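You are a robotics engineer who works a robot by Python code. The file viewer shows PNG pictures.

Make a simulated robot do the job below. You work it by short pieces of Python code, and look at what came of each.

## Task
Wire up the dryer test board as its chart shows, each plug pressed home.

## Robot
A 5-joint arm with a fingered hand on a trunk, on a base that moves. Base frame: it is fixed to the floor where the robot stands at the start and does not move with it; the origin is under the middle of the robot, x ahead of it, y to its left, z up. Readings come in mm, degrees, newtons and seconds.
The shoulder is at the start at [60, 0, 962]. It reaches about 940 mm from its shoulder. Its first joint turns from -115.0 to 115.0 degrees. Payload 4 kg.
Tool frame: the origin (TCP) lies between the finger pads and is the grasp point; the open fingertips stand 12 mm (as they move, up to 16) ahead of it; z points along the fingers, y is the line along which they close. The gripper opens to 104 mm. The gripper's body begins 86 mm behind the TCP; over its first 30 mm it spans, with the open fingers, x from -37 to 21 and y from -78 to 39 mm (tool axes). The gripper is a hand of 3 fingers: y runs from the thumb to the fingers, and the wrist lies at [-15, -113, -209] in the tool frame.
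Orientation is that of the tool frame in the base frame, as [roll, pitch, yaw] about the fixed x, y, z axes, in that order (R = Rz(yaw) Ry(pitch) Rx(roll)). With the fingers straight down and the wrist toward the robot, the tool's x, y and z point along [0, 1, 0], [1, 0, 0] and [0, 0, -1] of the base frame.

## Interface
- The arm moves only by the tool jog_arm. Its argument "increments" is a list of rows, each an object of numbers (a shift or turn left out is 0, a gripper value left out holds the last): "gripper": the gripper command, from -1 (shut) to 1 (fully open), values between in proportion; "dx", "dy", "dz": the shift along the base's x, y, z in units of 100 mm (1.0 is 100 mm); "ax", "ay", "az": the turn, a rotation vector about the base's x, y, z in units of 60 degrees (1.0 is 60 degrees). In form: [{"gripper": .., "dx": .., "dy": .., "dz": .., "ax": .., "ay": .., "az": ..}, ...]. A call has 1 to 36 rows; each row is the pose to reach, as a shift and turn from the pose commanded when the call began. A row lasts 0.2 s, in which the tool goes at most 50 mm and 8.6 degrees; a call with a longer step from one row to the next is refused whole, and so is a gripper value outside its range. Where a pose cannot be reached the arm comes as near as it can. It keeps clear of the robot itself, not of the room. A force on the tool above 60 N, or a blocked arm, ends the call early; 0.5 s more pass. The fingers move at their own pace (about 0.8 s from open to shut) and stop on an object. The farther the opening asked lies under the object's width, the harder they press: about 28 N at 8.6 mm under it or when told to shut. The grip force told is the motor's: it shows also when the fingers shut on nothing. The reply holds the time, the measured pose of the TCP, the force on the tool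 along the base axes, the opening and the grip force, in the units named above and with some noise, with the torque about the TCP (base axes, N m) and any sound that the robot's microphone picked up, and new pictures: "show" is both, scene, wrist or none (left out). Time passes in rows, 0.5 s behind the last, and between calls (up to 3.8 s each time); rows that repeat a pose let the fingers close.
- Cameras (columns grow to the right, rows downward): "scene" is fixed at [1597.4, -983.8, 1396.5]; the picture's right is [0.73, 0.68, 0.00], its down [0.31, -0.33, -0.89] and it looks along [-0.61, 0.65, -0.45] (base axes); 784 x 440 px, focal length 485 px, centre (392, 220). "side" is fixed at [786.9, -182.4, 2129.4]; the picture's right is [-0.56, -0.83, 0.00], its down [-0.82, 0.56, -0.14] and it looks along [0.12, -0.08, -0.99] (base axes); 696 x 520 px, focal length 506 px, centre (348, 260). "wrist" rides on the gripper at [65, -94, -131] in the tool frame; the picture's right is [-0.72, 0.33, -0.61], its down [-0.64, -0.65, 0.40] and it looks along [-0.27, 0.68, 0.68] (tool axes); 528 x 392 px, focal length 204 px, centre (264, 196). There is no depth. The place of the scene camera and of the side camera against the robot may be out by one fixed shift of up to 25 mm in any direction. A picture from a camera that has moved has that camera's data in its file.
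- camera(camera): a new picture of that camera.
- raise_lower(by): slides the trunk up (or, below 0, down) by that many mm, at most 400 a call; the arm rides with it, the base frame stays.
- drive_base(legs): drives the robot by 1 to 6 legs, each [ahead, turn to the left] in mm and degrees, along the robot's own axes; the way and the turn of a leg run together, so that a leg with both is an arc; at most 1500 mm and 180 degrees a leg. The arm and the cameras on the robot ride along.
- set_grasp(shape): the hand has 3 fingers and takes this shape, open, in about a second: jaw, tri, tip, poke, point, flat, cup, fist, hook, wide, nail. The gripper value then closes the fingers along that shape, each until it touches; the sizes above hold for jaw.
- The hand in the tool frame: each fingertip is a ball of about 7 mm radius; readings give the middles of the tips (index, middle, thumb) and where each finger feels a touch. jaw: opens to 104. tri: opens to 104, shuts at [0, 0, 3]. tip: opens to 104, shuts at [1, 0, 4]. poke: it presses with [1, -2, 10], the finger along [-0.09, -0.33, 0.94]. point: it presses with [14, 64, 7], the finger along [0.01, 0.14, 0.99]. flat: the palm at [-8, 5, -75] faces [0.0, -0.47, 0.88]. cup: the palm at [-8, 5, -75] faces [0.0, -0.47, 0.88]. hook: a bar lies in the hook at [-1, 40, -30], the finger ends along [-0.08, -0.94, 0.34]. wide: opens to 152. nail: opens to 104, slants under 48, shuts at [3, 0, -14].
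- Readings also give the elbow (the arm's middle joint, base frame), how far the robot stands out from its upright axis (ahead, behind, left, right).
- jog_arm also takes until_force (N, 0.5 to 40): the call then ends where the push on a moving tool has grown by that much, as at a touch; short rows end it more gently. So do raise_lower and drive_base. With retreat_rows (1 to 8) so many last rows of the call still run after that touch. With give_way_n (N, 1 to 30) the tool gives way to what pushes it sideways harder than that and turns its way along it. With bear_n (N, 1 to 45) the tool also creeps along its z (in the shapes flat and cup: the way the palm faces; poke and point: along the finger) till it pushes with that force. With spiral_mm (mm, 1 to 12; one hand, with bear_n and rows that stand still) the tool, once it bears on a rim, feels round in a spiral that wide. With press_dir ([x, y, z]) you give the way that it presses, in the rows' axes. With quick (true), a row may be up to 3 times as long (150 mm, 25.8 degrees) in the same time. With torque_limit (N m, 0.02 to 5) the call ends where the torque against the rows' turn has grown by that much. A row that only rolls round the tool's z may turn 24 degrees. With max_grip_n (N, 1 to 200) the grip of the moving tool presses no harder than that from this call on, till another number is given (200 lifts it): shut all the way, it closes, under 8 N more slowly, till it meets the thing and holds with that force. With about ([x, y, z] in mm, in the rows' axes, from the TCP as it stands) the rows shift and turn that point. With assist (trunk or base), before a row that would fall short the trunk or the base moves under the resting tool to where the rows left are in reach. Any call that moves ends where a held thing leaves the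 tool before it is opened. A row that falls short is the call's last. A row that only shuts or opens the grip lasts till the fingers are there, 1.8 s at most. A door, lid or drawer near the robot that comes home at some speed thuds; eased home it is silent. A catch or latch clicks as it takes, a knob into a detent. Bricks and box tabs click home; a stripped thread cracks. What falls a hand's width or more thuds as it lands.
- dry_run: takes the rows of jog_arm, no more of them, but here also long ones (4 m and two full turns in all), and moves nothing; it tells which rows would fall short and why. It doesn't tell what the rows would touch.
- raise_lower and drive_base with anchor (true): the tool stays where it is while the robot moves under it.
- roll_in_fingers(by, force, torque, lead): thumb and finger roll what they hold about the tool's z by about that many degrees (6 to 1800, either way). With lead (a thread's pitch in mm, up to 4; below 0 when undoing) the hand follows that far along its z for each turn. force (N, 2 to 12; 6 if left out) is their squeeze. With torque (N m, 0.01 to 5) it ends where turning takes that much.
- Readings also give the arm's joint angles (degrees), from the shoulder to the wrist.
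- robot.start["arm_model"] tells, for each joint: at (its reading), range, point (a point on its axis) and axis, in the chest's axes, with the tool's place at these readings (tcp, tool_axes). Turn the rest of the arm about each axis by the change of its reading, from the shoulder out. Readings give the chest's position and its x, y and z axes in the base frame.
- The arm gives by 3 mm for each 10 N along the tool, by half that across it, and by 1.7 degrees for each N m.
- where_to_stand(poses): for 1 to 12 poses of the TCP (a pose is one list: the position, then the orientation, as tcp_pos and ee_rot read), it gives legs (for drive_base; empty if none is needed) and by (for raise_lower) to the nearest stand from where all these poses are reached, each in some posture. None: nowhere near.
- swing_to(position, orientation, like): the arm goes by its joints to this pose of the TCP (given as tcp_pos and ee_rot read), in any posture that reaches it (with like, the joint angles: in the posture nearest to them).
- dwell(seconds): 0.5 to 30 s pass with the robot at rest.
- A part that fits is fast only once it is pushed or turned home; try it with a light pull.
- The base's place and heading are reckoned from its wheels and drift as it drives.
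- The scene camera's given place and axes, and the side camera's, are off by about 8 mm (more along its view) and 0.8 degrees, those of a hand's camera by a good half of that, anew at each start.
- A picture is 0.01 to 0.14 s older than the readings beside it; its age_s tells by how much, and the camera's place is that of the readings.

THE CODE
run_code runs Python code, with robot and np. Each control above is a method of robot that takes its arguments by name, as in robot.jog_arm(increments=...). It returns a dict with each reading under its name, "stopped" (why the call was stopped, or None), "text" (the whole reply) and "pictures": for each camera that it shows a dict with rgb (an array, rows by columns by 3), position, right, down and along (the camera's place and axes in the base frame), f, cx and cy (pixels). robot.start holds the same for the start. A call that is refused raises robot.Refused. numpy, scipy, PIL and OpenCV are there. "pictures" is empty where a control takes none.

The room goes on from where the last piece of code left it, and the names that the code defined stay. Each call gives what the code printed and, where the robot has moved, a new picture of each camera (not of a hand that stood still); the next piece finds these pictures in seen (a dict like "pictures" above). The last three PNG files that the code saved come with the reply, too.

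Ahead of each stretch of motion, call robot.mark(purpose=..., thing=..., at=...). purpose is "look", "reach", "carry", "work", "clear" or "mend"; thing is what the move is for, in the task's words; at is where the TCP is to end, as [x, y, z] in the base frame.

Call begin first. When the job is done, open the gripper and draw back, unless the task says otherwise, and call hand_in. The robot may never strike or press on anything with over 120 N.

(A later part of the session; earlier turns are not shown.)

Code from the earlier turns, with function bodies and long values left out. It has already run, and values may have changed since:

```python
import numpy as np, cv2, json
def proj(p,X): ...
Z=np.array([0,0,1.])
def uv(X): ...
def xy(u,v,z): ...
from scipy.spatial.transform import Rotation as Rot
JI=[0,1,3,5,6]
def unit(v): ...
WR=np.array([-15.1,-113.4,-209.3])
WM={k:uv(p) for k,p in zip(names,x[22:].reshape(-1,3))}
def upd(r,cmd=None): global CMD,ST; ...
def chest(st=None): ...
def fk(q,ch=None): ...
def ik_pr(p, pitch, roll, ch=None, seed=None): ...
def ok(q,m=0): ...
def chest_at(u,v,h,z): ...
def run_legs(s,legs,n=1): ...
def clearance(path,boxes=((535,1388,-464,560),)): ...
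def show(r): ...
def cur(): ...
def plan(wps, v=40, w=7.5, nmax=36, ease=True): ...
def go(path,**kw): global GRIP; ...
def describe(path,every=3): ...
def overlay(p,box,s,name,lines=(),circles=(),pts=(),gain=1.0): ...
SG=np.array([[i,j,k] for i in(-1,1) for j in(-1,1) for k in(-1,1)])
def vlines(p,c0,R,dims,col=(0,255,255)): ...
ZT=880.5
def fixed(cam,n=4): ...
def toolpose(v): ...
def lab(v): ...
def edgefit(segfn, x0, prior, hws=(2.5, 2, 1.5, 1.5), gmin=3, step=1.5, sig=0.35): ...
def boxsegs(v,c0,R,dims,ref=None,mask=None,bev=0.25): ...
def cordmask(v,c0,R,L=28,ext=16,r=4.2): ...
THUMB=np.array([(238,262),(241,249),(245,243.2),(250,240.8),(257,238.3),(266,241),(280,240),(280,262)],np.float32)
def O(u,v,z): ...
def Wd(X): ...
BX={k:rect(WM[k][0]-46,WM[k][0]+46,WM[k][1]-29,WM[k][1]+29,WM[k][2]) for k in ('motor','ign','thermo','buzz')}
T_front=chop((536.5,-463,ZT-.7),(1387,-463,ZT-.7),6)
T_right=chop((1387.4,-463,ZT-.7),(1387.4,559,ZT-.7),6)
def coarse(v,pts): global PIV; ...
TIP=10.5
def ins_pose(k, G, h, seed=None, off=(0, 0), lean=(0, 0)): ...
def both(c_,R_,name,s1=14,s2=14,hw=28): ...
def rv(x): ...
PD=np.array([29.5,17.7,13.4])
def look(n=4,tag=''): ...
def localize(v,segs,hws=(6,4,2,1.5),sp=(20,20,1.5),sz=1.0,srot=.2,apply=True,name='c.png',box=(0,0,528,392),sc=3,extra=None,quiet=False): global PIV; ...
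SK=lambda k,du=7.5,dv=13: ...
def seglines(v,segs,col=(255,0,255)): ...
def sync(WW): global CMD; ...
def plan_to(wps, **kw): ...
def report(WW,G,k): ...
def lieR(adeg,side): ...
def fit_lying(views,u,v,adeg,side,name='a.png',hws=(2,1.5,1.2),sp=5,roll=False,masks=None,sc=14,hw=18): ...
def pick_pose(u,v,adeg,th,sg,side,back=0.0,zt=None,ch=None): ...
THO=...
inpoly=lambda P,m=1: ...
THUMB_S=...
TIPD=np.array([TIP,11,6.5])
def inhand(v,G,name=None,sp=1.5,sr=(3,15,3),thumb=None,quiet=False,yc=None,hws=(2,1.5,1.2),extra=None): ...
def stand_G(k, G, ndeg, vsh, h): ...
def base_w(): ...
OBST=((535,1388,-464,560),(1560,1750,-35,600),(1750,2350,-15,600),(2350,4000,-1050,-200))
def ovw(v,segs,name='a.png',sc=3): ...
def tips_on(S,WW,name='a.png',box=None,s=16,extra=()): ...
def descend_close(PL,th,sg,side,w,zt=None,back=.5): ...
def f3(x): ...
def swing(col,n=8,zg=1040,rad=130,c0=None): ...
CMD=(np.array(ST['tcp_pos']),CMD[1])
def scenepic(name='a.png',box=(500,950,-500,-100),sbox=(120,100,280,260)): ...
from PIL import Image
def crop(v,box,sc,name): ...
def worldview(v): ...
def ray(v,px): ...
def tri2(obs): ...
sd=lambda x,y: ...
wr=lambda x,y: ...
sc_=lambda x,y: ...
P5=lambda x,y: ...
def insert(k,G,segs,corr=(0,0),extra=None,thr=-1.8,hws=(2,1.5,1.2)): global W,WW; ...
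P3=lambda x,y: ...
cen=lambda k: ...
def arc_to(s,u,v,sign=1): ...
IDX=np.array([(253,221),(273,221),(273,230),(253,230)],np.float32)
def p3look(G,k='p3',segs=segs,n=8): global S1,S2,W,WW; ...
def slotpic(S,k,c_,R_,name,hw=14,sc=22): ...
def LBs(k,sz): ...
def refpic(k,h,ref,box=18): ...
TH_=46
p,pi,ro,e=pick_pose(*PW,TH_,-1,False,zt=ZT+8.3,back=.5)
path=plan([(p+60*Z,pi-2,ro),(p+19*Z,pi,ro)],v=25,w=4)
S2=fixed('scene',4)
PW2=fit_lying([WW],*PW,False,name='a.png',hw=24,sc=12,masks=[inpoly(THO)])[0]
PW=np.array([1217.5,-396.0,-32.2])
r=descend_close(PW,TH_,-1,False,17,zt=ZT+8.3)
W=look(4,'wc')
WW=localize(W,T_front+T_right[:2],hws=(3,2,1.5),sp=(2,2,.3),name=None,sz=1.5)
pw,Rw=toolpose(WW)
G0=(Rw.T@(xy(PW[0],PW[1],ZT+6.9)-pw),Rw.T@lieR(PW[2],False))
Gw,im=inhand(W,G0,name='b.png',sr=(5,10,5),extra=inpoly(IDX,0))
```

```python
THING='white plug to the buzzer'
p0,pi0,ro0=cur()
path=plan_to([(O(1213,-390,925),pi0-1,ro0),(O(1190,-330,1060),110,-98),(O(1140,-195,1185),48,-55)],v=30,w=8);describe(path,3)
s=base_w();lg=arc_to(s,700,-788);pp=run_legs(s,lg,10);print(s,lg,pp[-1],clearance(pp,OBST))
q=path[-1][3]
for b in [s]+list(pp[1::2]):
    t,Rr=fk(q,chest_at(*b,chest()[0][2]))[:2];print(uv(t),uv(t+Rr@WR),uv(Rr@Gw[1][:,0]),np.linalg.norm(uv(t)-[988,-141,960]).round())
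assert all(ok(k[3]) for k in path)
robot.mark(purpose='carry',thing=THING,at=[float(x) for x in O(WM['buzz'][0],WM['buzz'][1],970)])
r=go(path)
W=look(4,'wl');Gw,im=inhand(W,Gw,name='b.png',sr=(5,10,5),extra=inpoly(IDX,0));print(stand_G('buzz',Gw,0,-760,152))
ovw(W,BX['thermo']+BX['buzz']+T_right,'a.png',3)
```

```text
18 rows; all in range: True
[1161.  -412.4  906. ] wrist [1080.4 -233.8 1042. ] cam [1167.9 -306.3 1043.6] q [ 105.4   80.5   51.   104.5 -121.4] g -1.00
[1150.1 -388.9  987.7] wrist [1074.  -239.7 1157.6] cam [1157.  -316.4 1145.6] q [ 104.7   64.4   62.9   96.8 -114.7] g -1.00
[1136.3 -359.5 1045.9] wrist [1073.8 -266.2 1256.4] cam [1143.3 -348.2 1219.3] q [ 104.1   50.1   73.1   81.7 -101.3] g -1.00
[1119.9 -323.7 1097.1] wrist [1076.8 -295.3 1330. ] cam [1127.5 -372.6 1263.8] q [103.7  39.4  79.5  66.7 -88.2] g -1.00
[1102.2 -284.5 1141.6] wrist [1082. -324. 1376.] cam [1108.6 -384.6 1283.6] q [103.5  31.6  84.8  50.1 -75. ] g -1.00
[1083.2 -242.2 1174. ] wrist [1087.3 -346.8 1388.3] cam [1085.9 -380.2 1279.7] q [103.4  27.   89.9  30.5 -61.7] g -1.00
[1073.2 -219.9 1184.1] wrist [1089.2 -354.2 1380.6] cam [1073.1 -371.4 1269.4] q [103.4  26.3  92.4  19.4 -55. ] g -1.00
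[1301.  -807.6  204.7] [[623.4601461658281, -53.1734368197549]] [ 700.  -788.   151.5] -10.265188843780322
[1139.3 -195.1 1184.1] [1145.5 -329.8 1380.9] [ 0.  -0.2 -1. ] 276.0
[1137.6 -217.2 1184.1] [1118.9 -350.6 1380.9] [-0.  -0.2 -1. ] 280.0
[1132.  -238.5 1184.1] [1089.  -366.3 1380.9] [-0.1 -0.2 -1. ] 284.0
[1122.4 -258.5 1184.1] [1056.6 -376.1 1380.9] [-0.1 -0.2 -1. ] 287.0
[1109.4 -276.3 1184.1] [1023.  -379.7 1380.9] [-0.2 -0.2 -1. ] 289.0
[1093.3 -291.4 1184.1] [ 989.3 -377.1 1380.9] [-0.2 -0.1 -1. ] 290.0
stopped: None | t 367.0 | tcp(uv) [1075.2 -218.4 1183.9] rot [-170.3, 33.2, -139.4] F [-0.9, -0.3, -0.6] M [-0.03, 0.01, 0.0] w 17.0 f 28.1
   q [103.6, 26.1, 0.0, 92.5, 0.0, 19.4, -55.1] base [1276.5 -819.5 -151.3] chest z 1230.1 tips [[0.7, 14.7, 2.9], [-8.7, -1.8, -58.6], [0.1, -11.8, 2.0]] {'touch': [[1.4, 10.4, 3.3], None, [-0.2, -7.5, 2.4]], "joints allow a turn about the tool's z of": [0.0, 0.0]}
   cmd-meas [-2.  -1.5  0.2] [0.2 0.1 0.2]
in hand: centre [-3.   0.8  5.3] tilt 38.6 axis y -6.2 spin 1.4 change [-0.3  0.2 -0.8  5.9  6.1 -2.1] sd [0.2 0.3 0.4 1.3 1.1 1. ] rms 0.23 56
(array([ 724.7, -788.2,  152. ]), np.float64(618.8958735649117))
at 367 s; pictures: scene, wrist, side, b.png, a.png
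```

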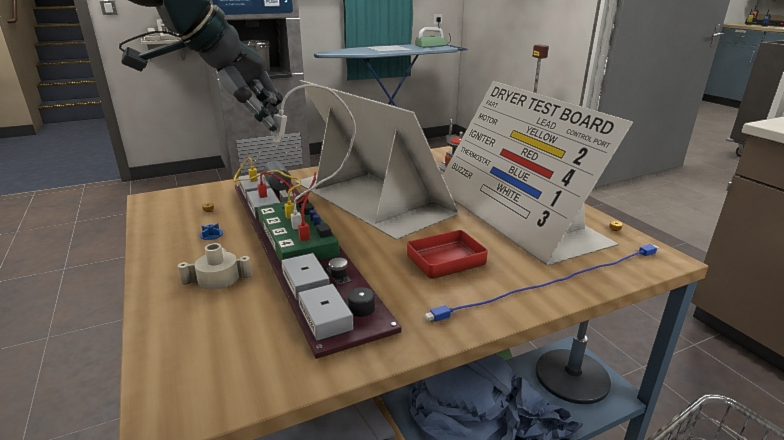

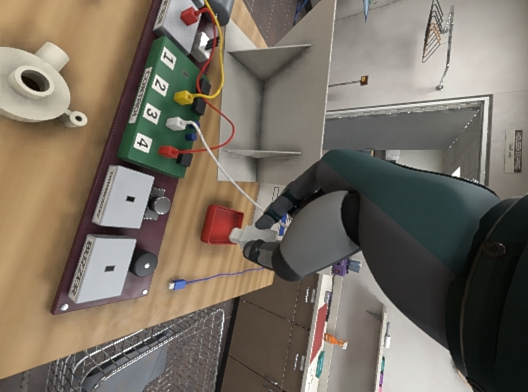

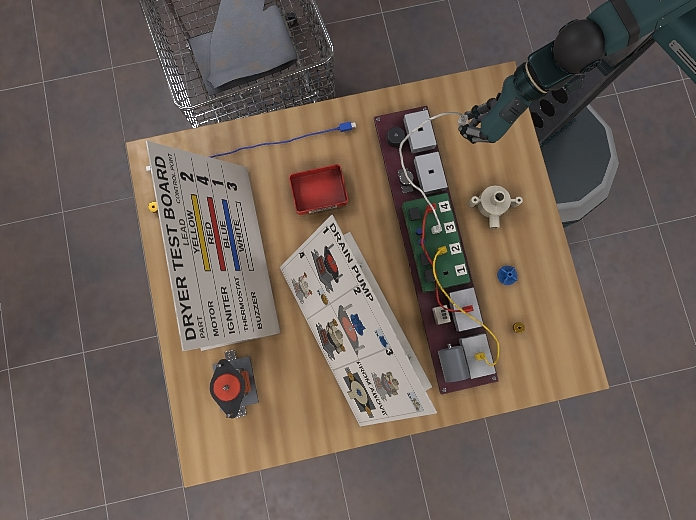

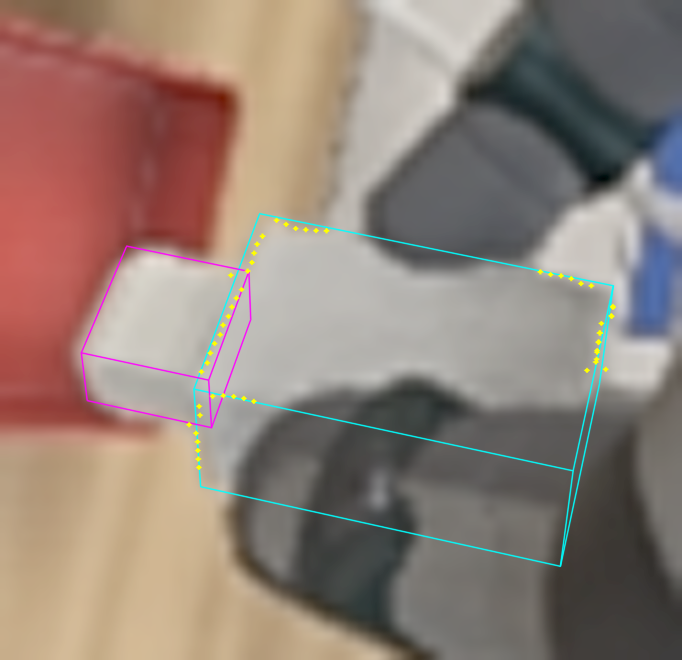

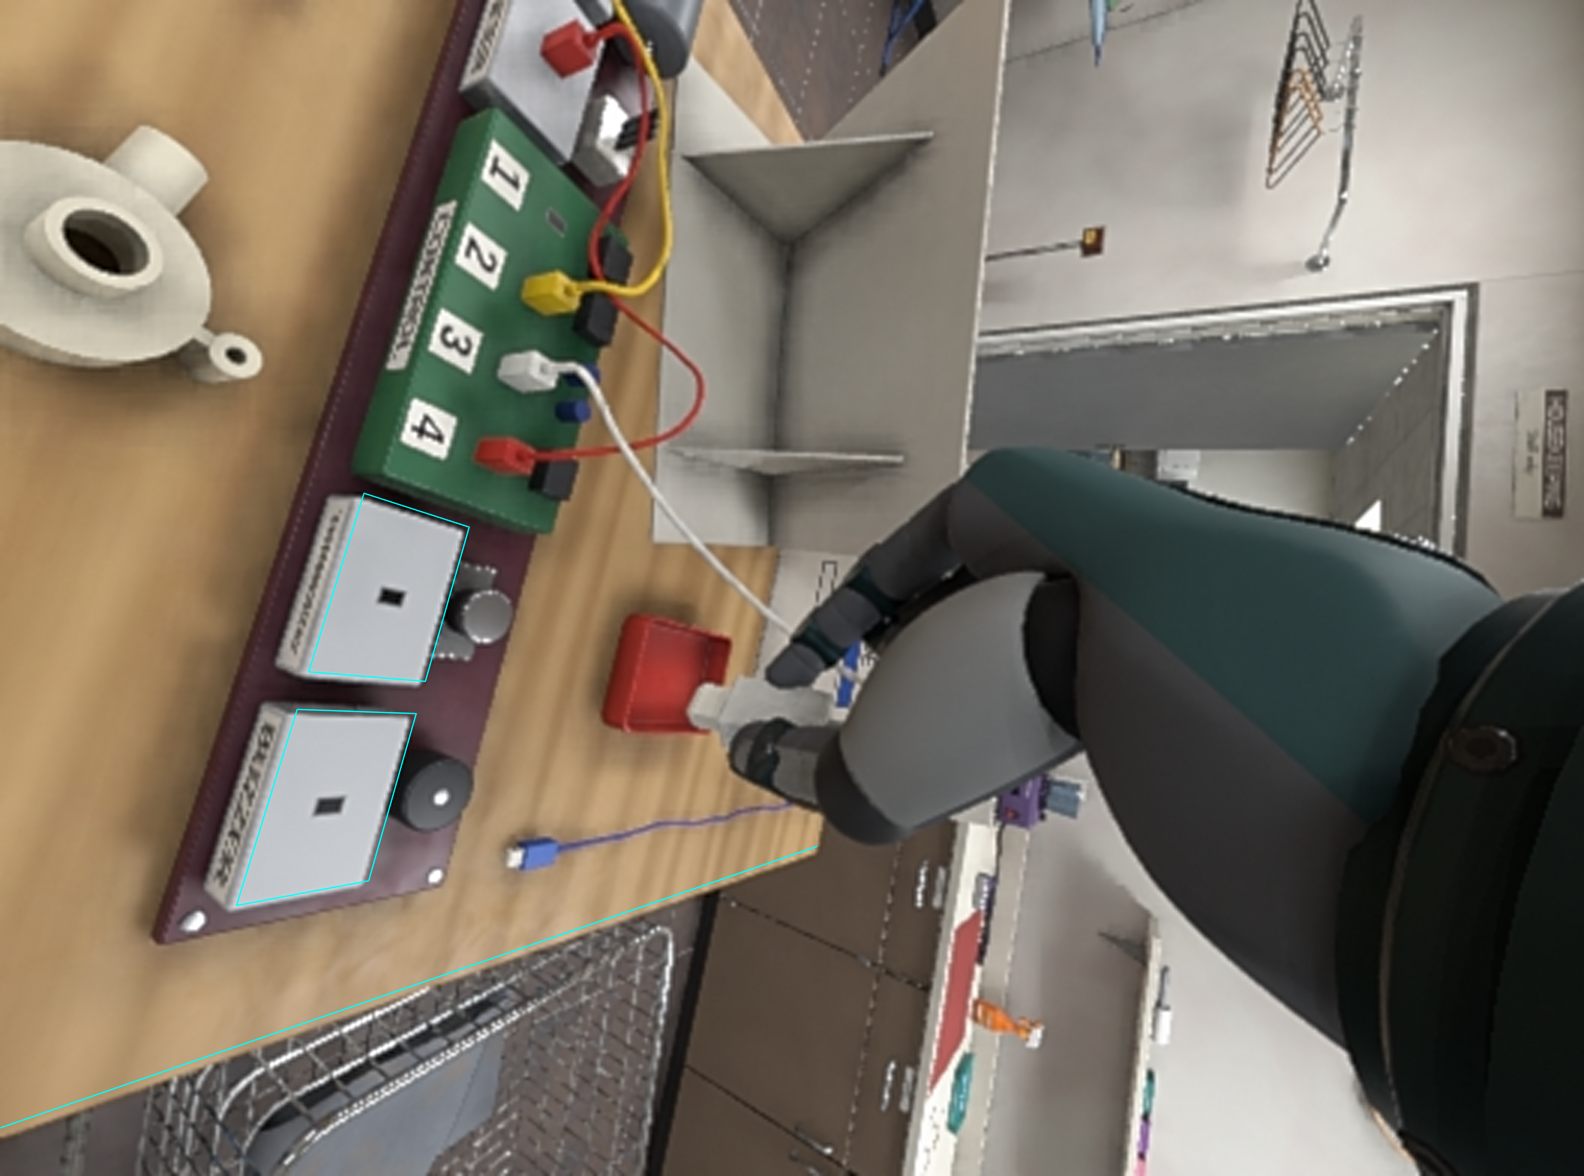

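```python
coarse(W,[(WM['thermo'],P3(392,597)),(WM['buzz'],P3(328,806)),(cen('p1'),P3(507,175)),(cen('p4'),P3(428,429))])
WW=localize(W,BX['thermo']+BX['buzz']+T_right+LBs('p1',24.5)+LBs('p2',24.5)+LBs('p3',24.5)+LBs('p4',24.5),hws=(2.5,1.5,1.2),sp=(4,4,1),name=None,sz=3);WWc=WW
PB=fit_lying([WW,fixed('scene',6)],1304,6,269,False,name='a.png')[0]
s=base_w();lg=arc_to(s,712,-790);pp=run_legs(s,lg,10);print(s,lg,pp[-1],clearance(pp,OBST))
r=robot.drive_base(legs=lg);upd(r);show(r);print(base_w(),Wd(CMD[0]),cur()[1:])
W=look(4,'wl2');ovw(W,BX['thermo']+BX['buzz']+T_right+T_front,'c.png',3)
Gw,im=inhand(W,Gw,name='b.png',sr=(5,10,5),extra=inpoly(IDX,0))
```

```text
coarse [ 2.8 -2.6 -0.2] 1.0128743129751845
localize [-3.39, 1.38, -0.31, 0.92, 0.33, 0.64, 0.01] sd [0.24, 0.28, 0.2, 0.13] rms 0.24 423
lying [1303.6    5.7  269.1    0.8    0.2    1.1] sd [0.1 0.2 0.6 0.1 0.4 0.4] rms 0.29 139
[1307.5 -804.6  205.3] [[617.7643053149229, -53.34908804516715]] [ 712.  -790.   151.9] -8.698912575867269
stopped: None | t 371.1 | tcp(uv) [1029.3 -327.5 1185.9] rot [-170.3, 33.3, 167.6] F [0.4, -0.5, -1.0] M [0.01, -0.01, -0.05] w 16.7 f 27.6
   q [103.6, 26.0, 0.0, 92.5, 0.0, 19.5, -55.1] base [ 671.4 -849.2  155.7] chest z 1229.7 tips [[1.0, 12.9, 3.4], [-8.7, -1.8, -58.6], [-1.6, -13.7, 1.9]] {'touch': [[0.3, 9.9, 3.3], None, [0.7, -7.8, 2.3]], 'cut short': 'leg 1'}
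[ 701.8 -797.8  152.3] [1090.4 -298.6 1186.8] (np.float64(47.96347166618944), np.float64(-55.037749186462676))
in hand: centre [-3.1  0.3  4.1] tilt 38.2 axis y -5.1 spin -4.4 change [-0.1 -0.5 -1.3 -5.3  1.1 -2.7] sd [0.2 0.3 0.4 1.9 1.1 1.4] rms 0.24 50
at 371 s; pictures: scene, wrist, side, a.png, c.png, b.png
```

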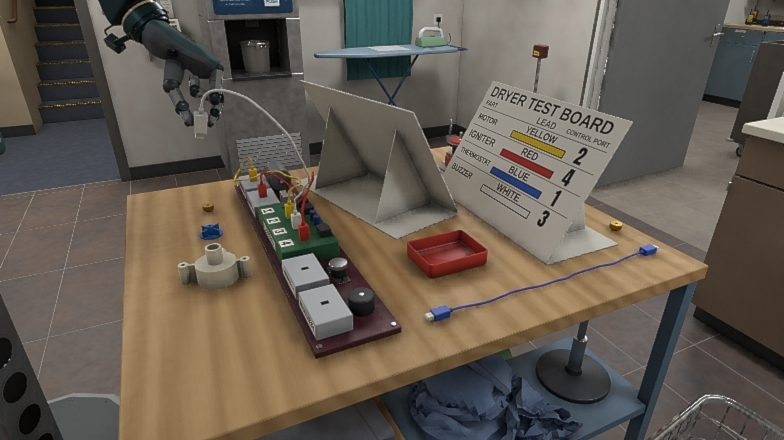

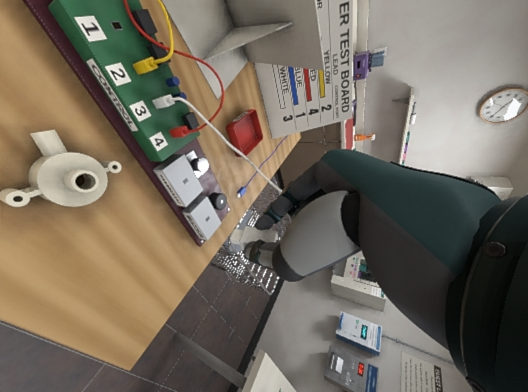

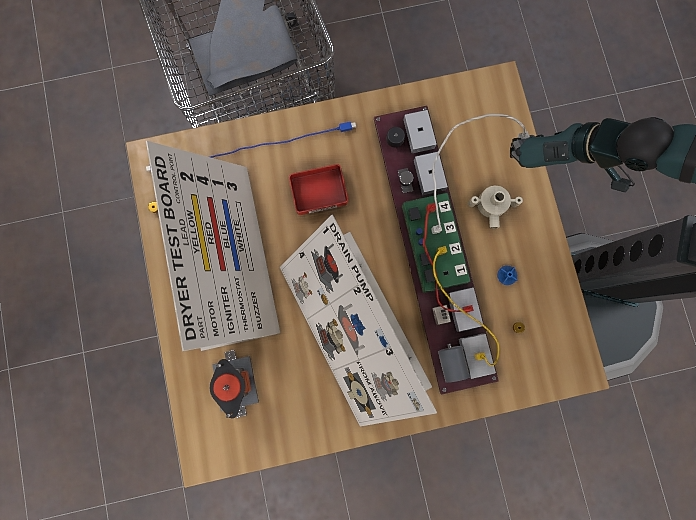

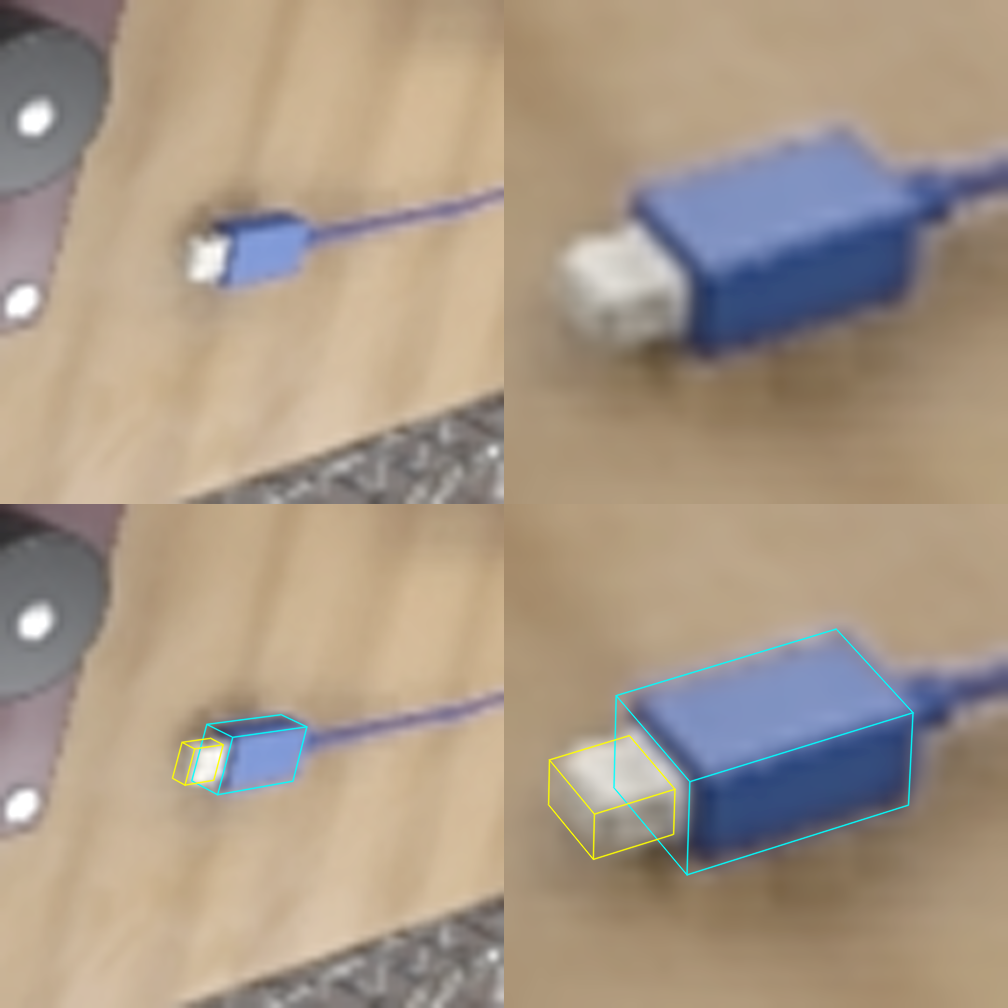

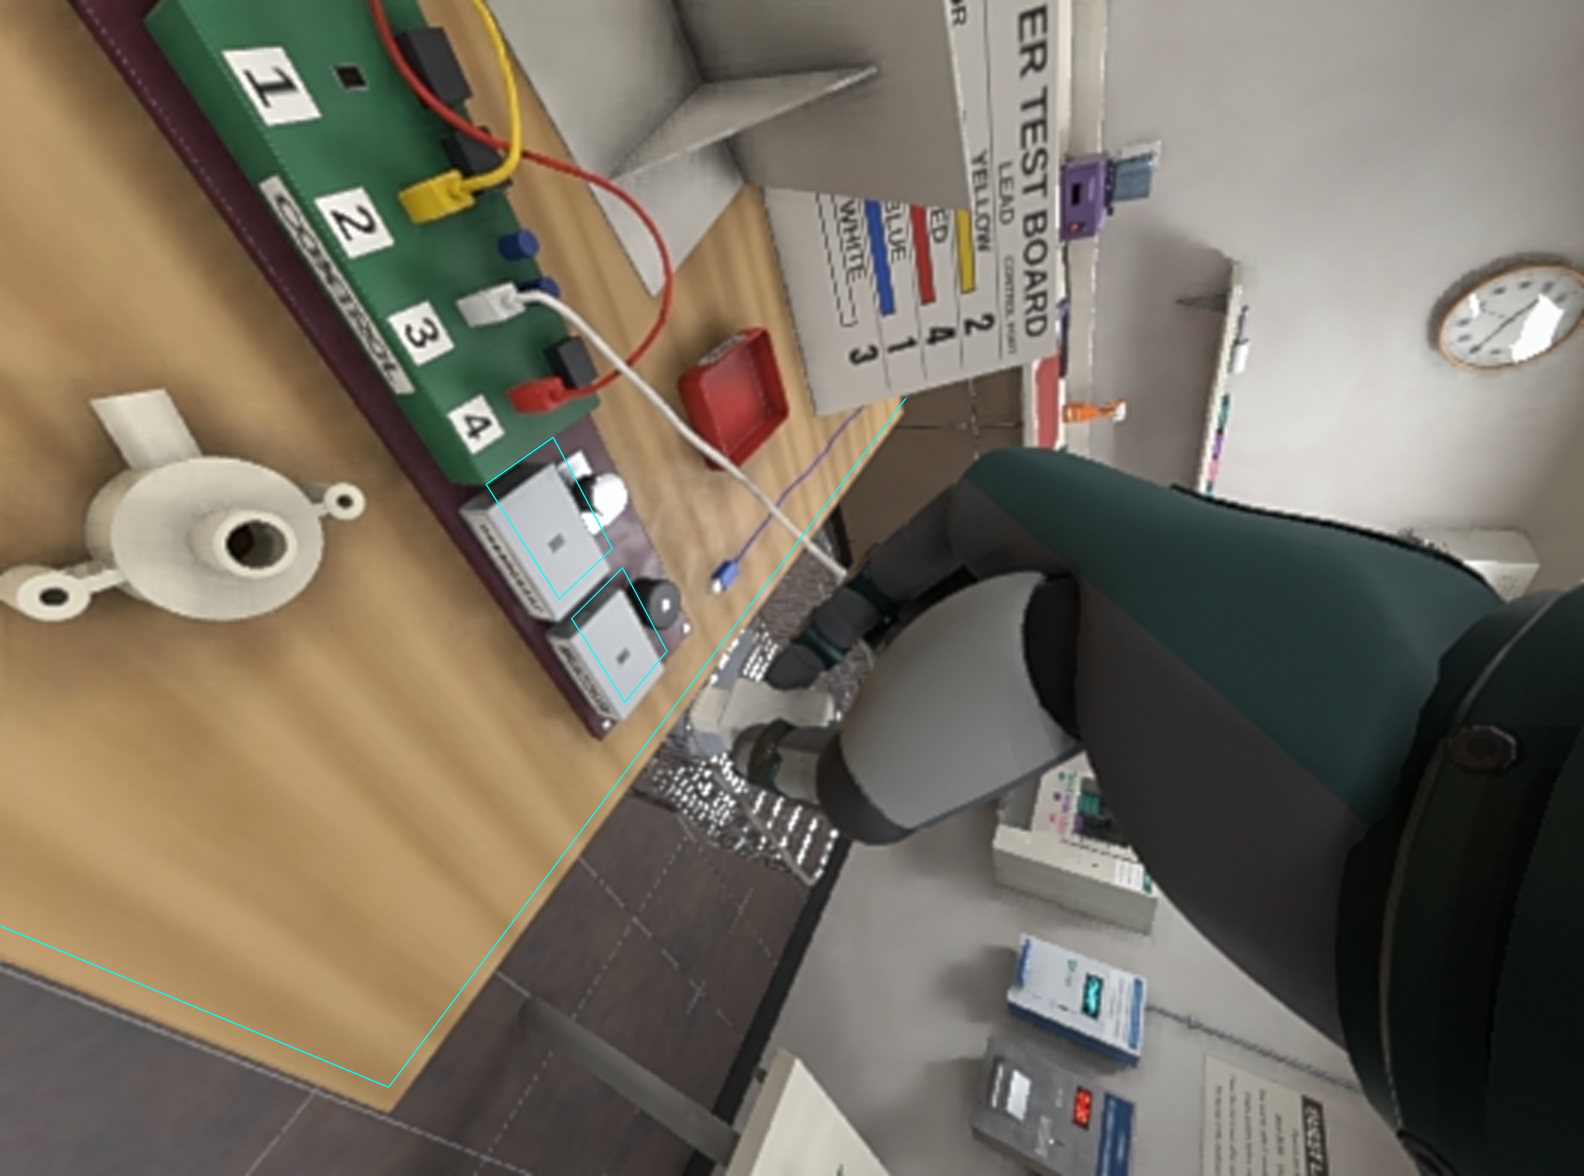

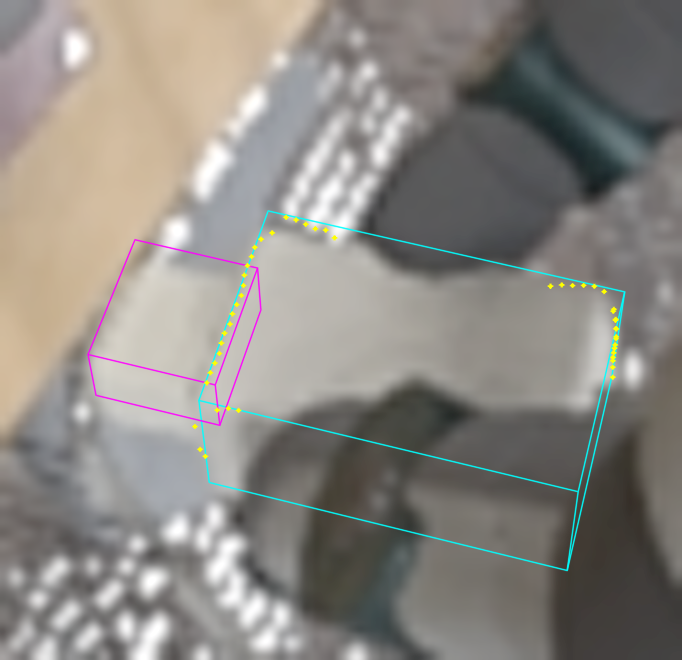

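```python
coarse(W,[(WM['thermo'],P3(557,544)),(WM['buzz'],P3(623,657)),(cen('p1'),P3(271,85)),(cen('p3'),P3(420,333)),((1388,-463.5,880),P3(391,1111))])
segsL=LBs('p1',24.5)+LBs('p2',24.5)+LBs('p3',24.5)+LBs('p4',24.5)
WW=localize(W,BX['thermo']+BX['buzz']+T_right[:2]+T_front+segsL,hws=(2.5,1.5,1.2),sp=(4,4,1),name=None,sz=3);print(base_w())
def Gmake(c,tilt,ay,spin,sg):
    t=np.radians(tilt);a_=unit([-sg*np.cos(t),np.sin(np.radians(ay)),np.sin(t)]);y_=unit(np.array([0,-1.,0])-a_*(-a_[1]));R=np.stack([a_,y_,np.cross(a_,y_)],1)
    return (np.array(c,float),Rot.from_rotvec(a_*np.radians(spin)).as_matrix()@R)
Gt=Gmake([-3,.3,5.0],43,-4,0,-1);print(Gt[1],Gw[1])
G2,im=inhand(W,Gt,name='b.png',sr=(3,3,3),extra=inpoly(IDX,0),hws=(1.2,1.0))
pw,Rw=toolpose(WW);S1=fixed('side',6);S2=fixed('scene',6);both(pw+Rw@G2[0],Rw@G2[1],'a.png',12,12,22)
p,pi,ro,ye=ins_pose('buzz',G2,28);print(Wd(p),pi,ro,ye,ik_pr(p,pi,ro)[JI],ik_pr(p-45*Z,pi,ro)[JI])
```

```text
coarse [13.6 -8.  -0.1] 0.9154615944278626
localize [-2.14, 5.02, -0.45, 0.44, 0.88, 0.15, 0.02] sd [0.24, 0.34, 0.2, 0.14] rms 0.21 389
[ 695.4 -797.9  152.8]
[[ 0.7 -0.1  0.7]
 [-0.1 -1.   0. ]
 [ 0.7 -0.  -0.7]] [[ 0.8 -0.1  0.6]
 [-0.1 -1.  -0.1]
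 [ 0.6  0.  -0.8]]
in hand: centre [-3.4  0.9  5.1] tilt 44.5 axis y -1.8 spin -4.5 change [-0.4  0.6  0.1 -4.7 -1.3 -1.5] sd [0.2 0.3 0.4 1.5 0.9 1.2] rms 0.24 48
[1237.4 -169.1  978.2] 32.74139948792131 -57.87398875414031 3.9265413940916005 [106.   76.1  43.6   3.  -57.9] [106.   82.6  38.3   1.8 -57.9]
at 371 s; pictures: b.png, a.png
```

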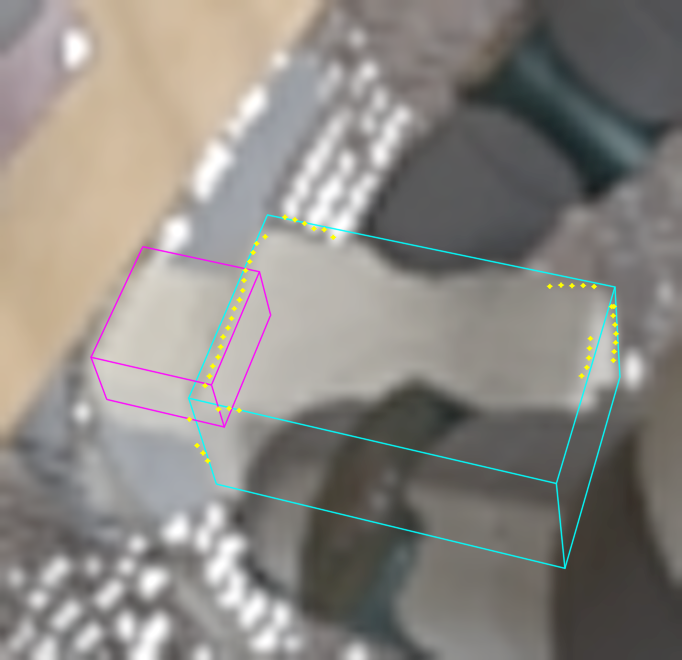

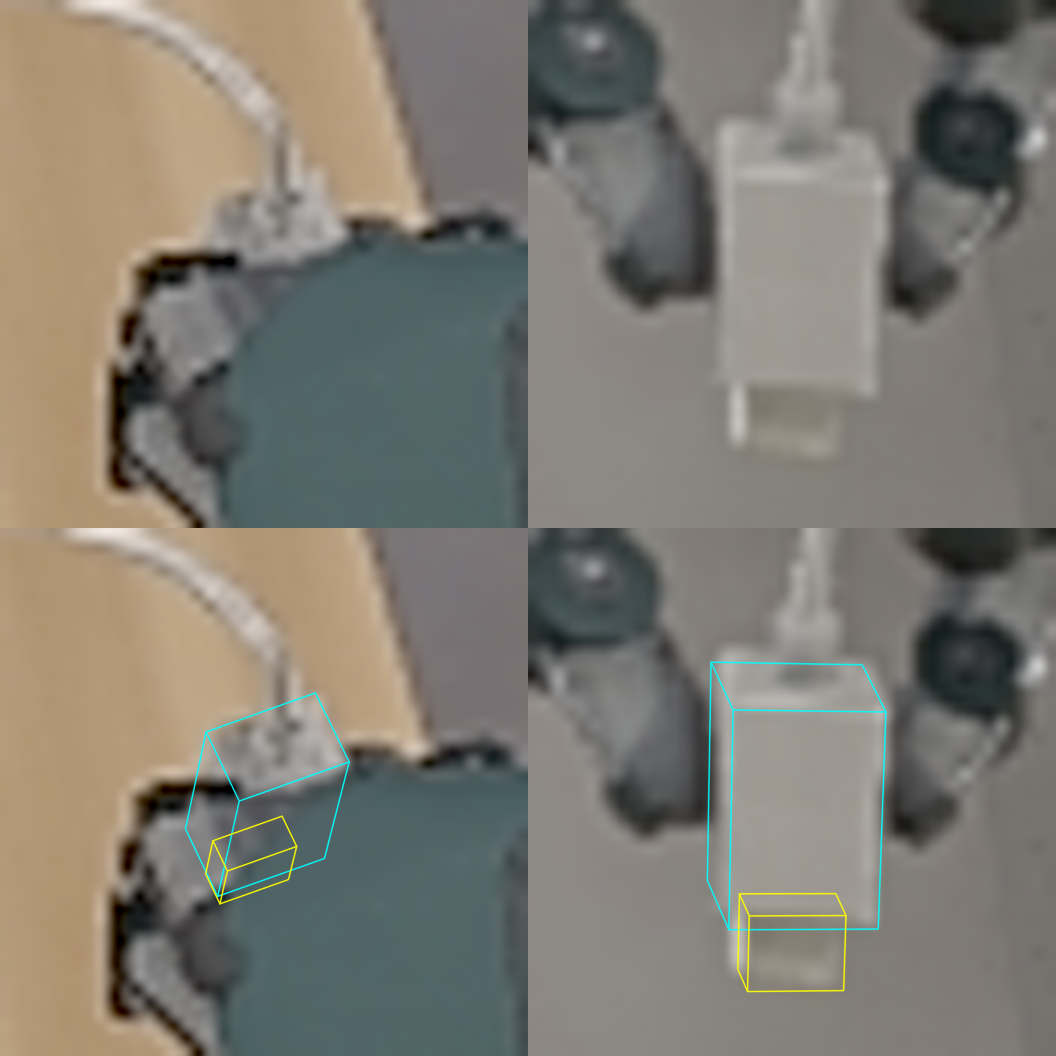

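```python
Gw=G2
path=plan_to([(O(1150,-205,1150),40,-56),(O(1212,-150,1065),pi,ro),(p,pi,ro)],v=28,w=7);describe(path,3)
assert all(ok(k[3]) for k in path)
r=go(path)
W=look(8,'bza');ovw(W,BX['thermo']+BX['buzz']+T_right+SK('buzz',7.4,11.6),'a.png',3)
S1=fixed('side',6);S2=fixed('scene',6);scenepic('c.png',(900,1400,-400,100),(230,150,430,370))
```

```text
13 rows; all in range: True
[1036.7 -315.8 1184.2] wrist [ 937.  -411.1 1378.8] cam [ 914.7 -407.6 1267.4] q [103.4  27.9  90.   19.1 -55.1] g -1.00
[1082.1 -250.  1159.5] wrist [ 971.8 -360.2 1340. ] cam [ 956.6 -349.  1227.9] q [103.   40.7  75.4  15.5 -55.7] g -1.00
[1128.4 -198.3 1113. ] wrist [1005.5 -322.2 1275.6] cam [ 999.1 -302.8 1163.8] q [103.4  54.8  60.7  10.  -57.1] g -1.00
[1162.3 -175.5 1041.8] wrist [1032.5 -303.4 1195.7] cam [1030.5 -280.5 1084.3] q [104.2  69.2  46.3   7.2 -57.9] g -1.00
[1180.9 -193.9  977.4] wrist [1047.2 -317.7 1131.2] cam [1045.9 -294.8 1019.9] q [106.   76.1  43.6   3.  -57.9] g -1.00
[1180.9 -193.9  977.4] wrist [1047.2 -317.7 1131.2] cam [1045.9 -294.8 1019.9] q [106.   76.1  43.6   3.  -57.9] g -1.00
stopped: None | t 374.1 | tcp(uv) [1181.1 -191.4  976.1] rot [177.5, 45.4, 159.3] F [1.1, -0.1, -0.2] M [-0.01, -0.02, -0.02] w 16.7 f 27.2
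   q [106.0, 76.3, 0.0, 43.2, 0.0, 3.2, -58.0] base [ 671.6 -849.2  155.7] chest z 1229.7 tips [[1.0, 12.9, 3.4], [-8.7, -1.8, -58.6], [-0.4, -13.1, 1.7]] {'touch': [[0.7, 9.8, 2.8], None, [-0.4, -8.0, 2.9]], "joints allow a turn about the tool's z of": [0.0, 0.0]}
   cmd-meas [-0.2 -2.5  1.3] [ 0.1 -0.  -0. ]
at 374 s; pictures: scene, wrist, side, a.png, c.png
```

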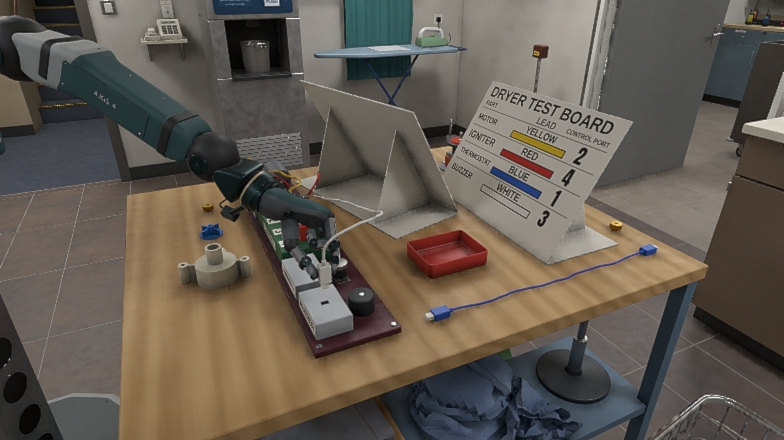

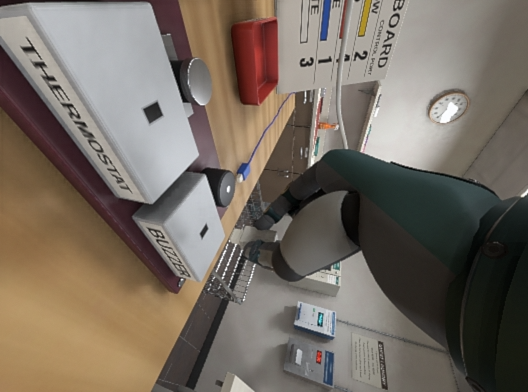

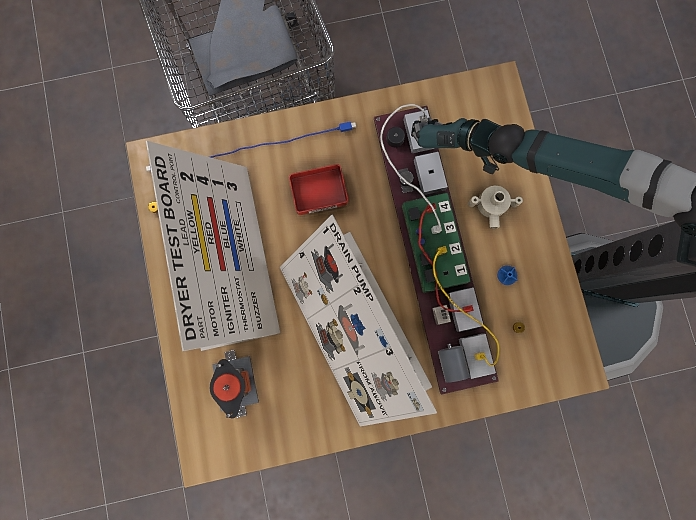

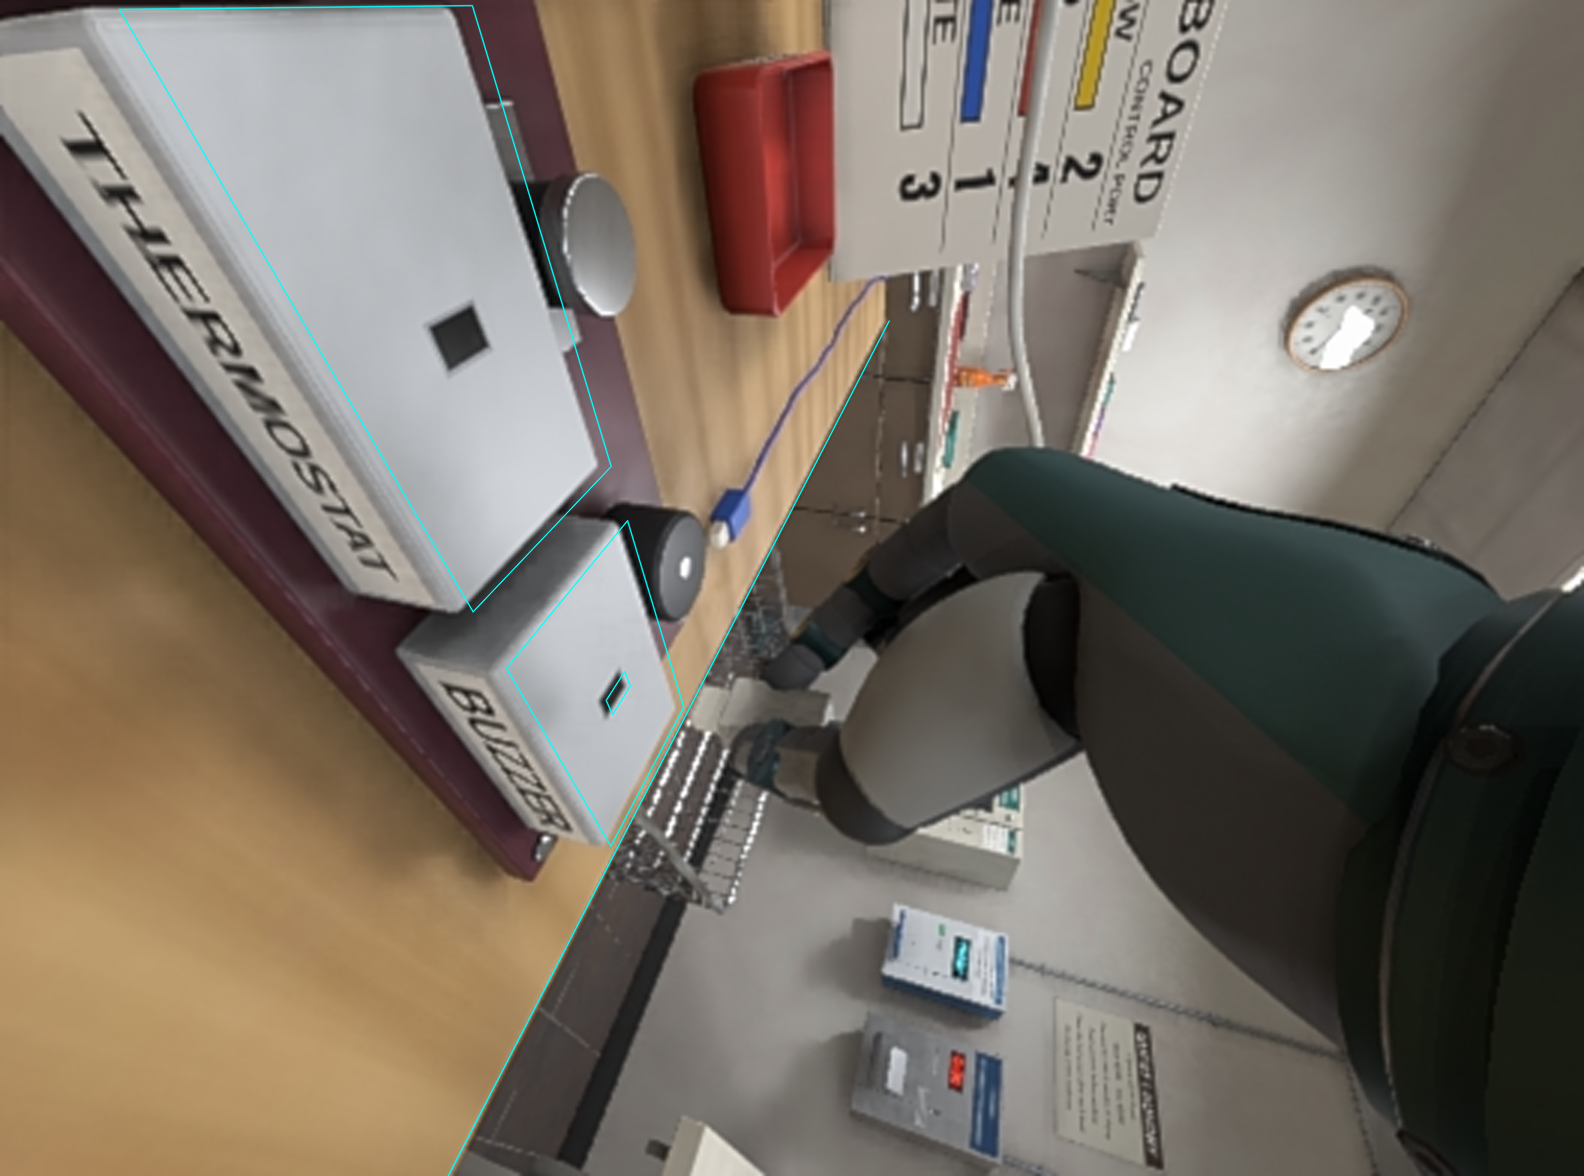

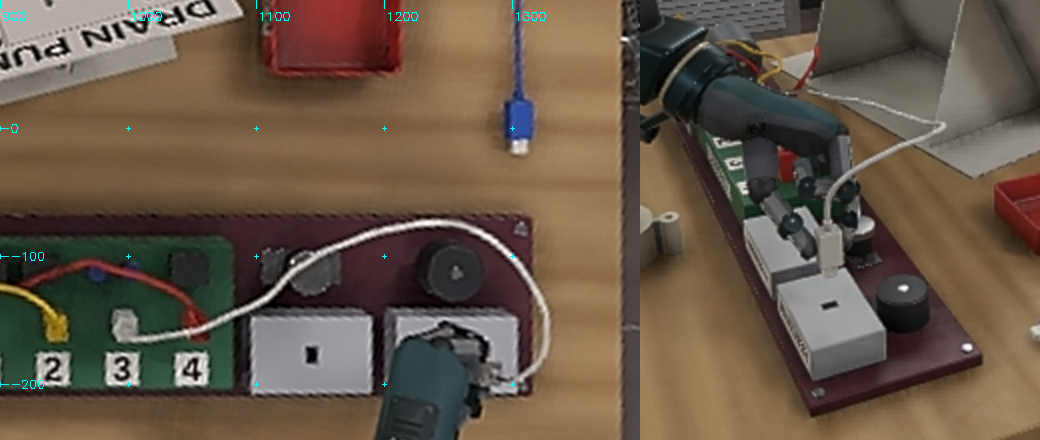

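```python
def localfix(S,segs,mask=None,hws=(2,1.5,1.2),quiet=False):
    S=dict(S);S['lab']=lab(S)
    def vw(x): v=dict(S);v['cx']=S['cx']+x[0];v['cy']=S['cy']+x[1];return v
    s=edgefit(lambda x,xs:(lambda v:[(v,xy(*a),xy(*b),mask) for a,b in segs])(vw(x)),[0,0],lambda x:x/2,hws=hws,step=1)
    if not quiet: print('local shift',s.x,'rms %.2f'%s.rms,len(s.M))
    return vw(s.x)
def joint(WW,views,G,k,wmask=None,vmasks=None,sr=(4,4,4),sp=3,name='a.png',hws=(2,1.5,1.2),tip=True):
    pw,Rw=toolpose(WW);c0,R0=pw+Rw@G[0],Rw@G[1];WW['lab']=lab(WW);side=abs(G[1][1,2])>.7
    th=inpoly(THUMB_S if side else THUMB);ix=inpoly(IDX,0)
    def g(x): return c0+x[:3],rv(x[3:6])@R0,PD+x[6]
    def sf(x,xs):
        c1,R1,D1=g(xs);c,R,D=g(x);out=[]
        for i,vw in enumerate([WW]+list(views)):
            cm=cordmask(vw,c1,R1)
            if i==0: mk=lambda q,X,cm=cm: cm(q,X) or th(q) or ix(q) or (wmask is not None and wmask(q))
            else: mk=lambda q,X,cm=cm,i=i: cm(q,X) or (vmasks is not None and vmasks[i-1] is not None and vmasks[i-1](q))
            out+=boxsegs(vw,c,R,D,ref=(c1,R1,D1),mask=mk)
            if tip and (i>0 or G[1][0,0]>0):
                hull=inpoly(cv2.convexHull(proj(vw,c1+(SG*D1/2)@R1.T).astype(np.float32))[:,0],.8)
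                out+=boxsegs(vw,c+R[:,0]*(D[0]/2+TIP/2),R,TIPD,ref=(c1+R1[:,0]*(D1[0]/2+TIP/2),R1,TIPD),mask=lambda q,X,mk=mk,hull=hull: mk(q,X) or hull(q))
        return out
    s=edgefit(sf,np.zeros(7),lambda x:np.r_[x[:3]/sp,x[3:6]/np.array(sr),x[6]/.5],hws=hws,step=1)
    c,R,D=g(s.x);G2=(Rw.T@(c-pw),Rw.T@R);a_=G2[1][:,0]
    print('joint',s.x,'sd',s.sd,'rms %.2f'%s.rms,len(s.M),'| centre',G2[0],'tilt %.1f'%np.degrees(np.arcsin(a_[2])))
    report(WW,G2,k);ims=[]
    for vw in [WW]+list(views):
        q=proj(vw,c+R[:,0]*8).round();h=int(32*vw['f']/((c-vw['position'])@vw['along']));sc=max(1,500//(2*h))
        L=vlines(vw,c,R,D)+vlines(vw,c+R[:,0]*(D[0]/2+TIP/2),R,TIPD,(255,255,0))+seglines(vw,SK(k,7.4,11.6))
        im=np.vstack([overlay(vw,(*(q-h),*(q+h)),sc,None,l,gain=1.7) for l in ([],L)]);ims.append(cv2.resize(im,(520,1040),interpolation=cv2.INTER_CUBIC))
    Image.fromarray(np.hstack(ims)).save(name);return G2
coarse(W,[(WM['thermo'],P3(459,338)),(WM['buzz'],P3(613,694)),(BX['thermo'][2][0],P3(598,466)),(BX['buzz'][1][0],P3(604,845))])
segs=BX['thermo']+BX['buzz']+SK('thermo',7.4,11.6)+T_right[:3]
WW=localize(W,segs,hws=(2.5,1.5,1.2),sp=(3,3,.4),name='c.png',sz=3,box=(0,0,300,392),sc=3)
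S2l=localfix(S2,BX['buzz'][:2]+BX['buzz'][2:3]+SK('buzz',7.4,11.6));report(WW,Gw,'buzz')
G2=joint(WW,[S2l],Gw,'buzz')
```

```text
coarse [-2.1 -2.3  0.9] 5.97086823694711
localize [0.29, 0.21, -1.01, 1.23, 0.81, 0.4, 0.25] sd [0.11, 0.13, 0.18, 0.11] rms 0.29 296
local shift [0.  0.4] rms 0.24 125
tip end - socket [ 1.2  5.  28. ] lean [-0.6  0.5] yaw 4.3
joint [-2.4 -0.9  0.3 -2.  -2.  -6.3  0.2] sd [0.1 0.1 0.1 0.3 0.5 0.7 0.1] rms 0.33 164 | centre [-2.3 -0.8  3.6] tilt 47.1
tip end - socket [ 0.5  2.8 28.3] lean [ 2.  -0.7] yaw -2.0
at 374 s; pictures: c.png, a.png
```

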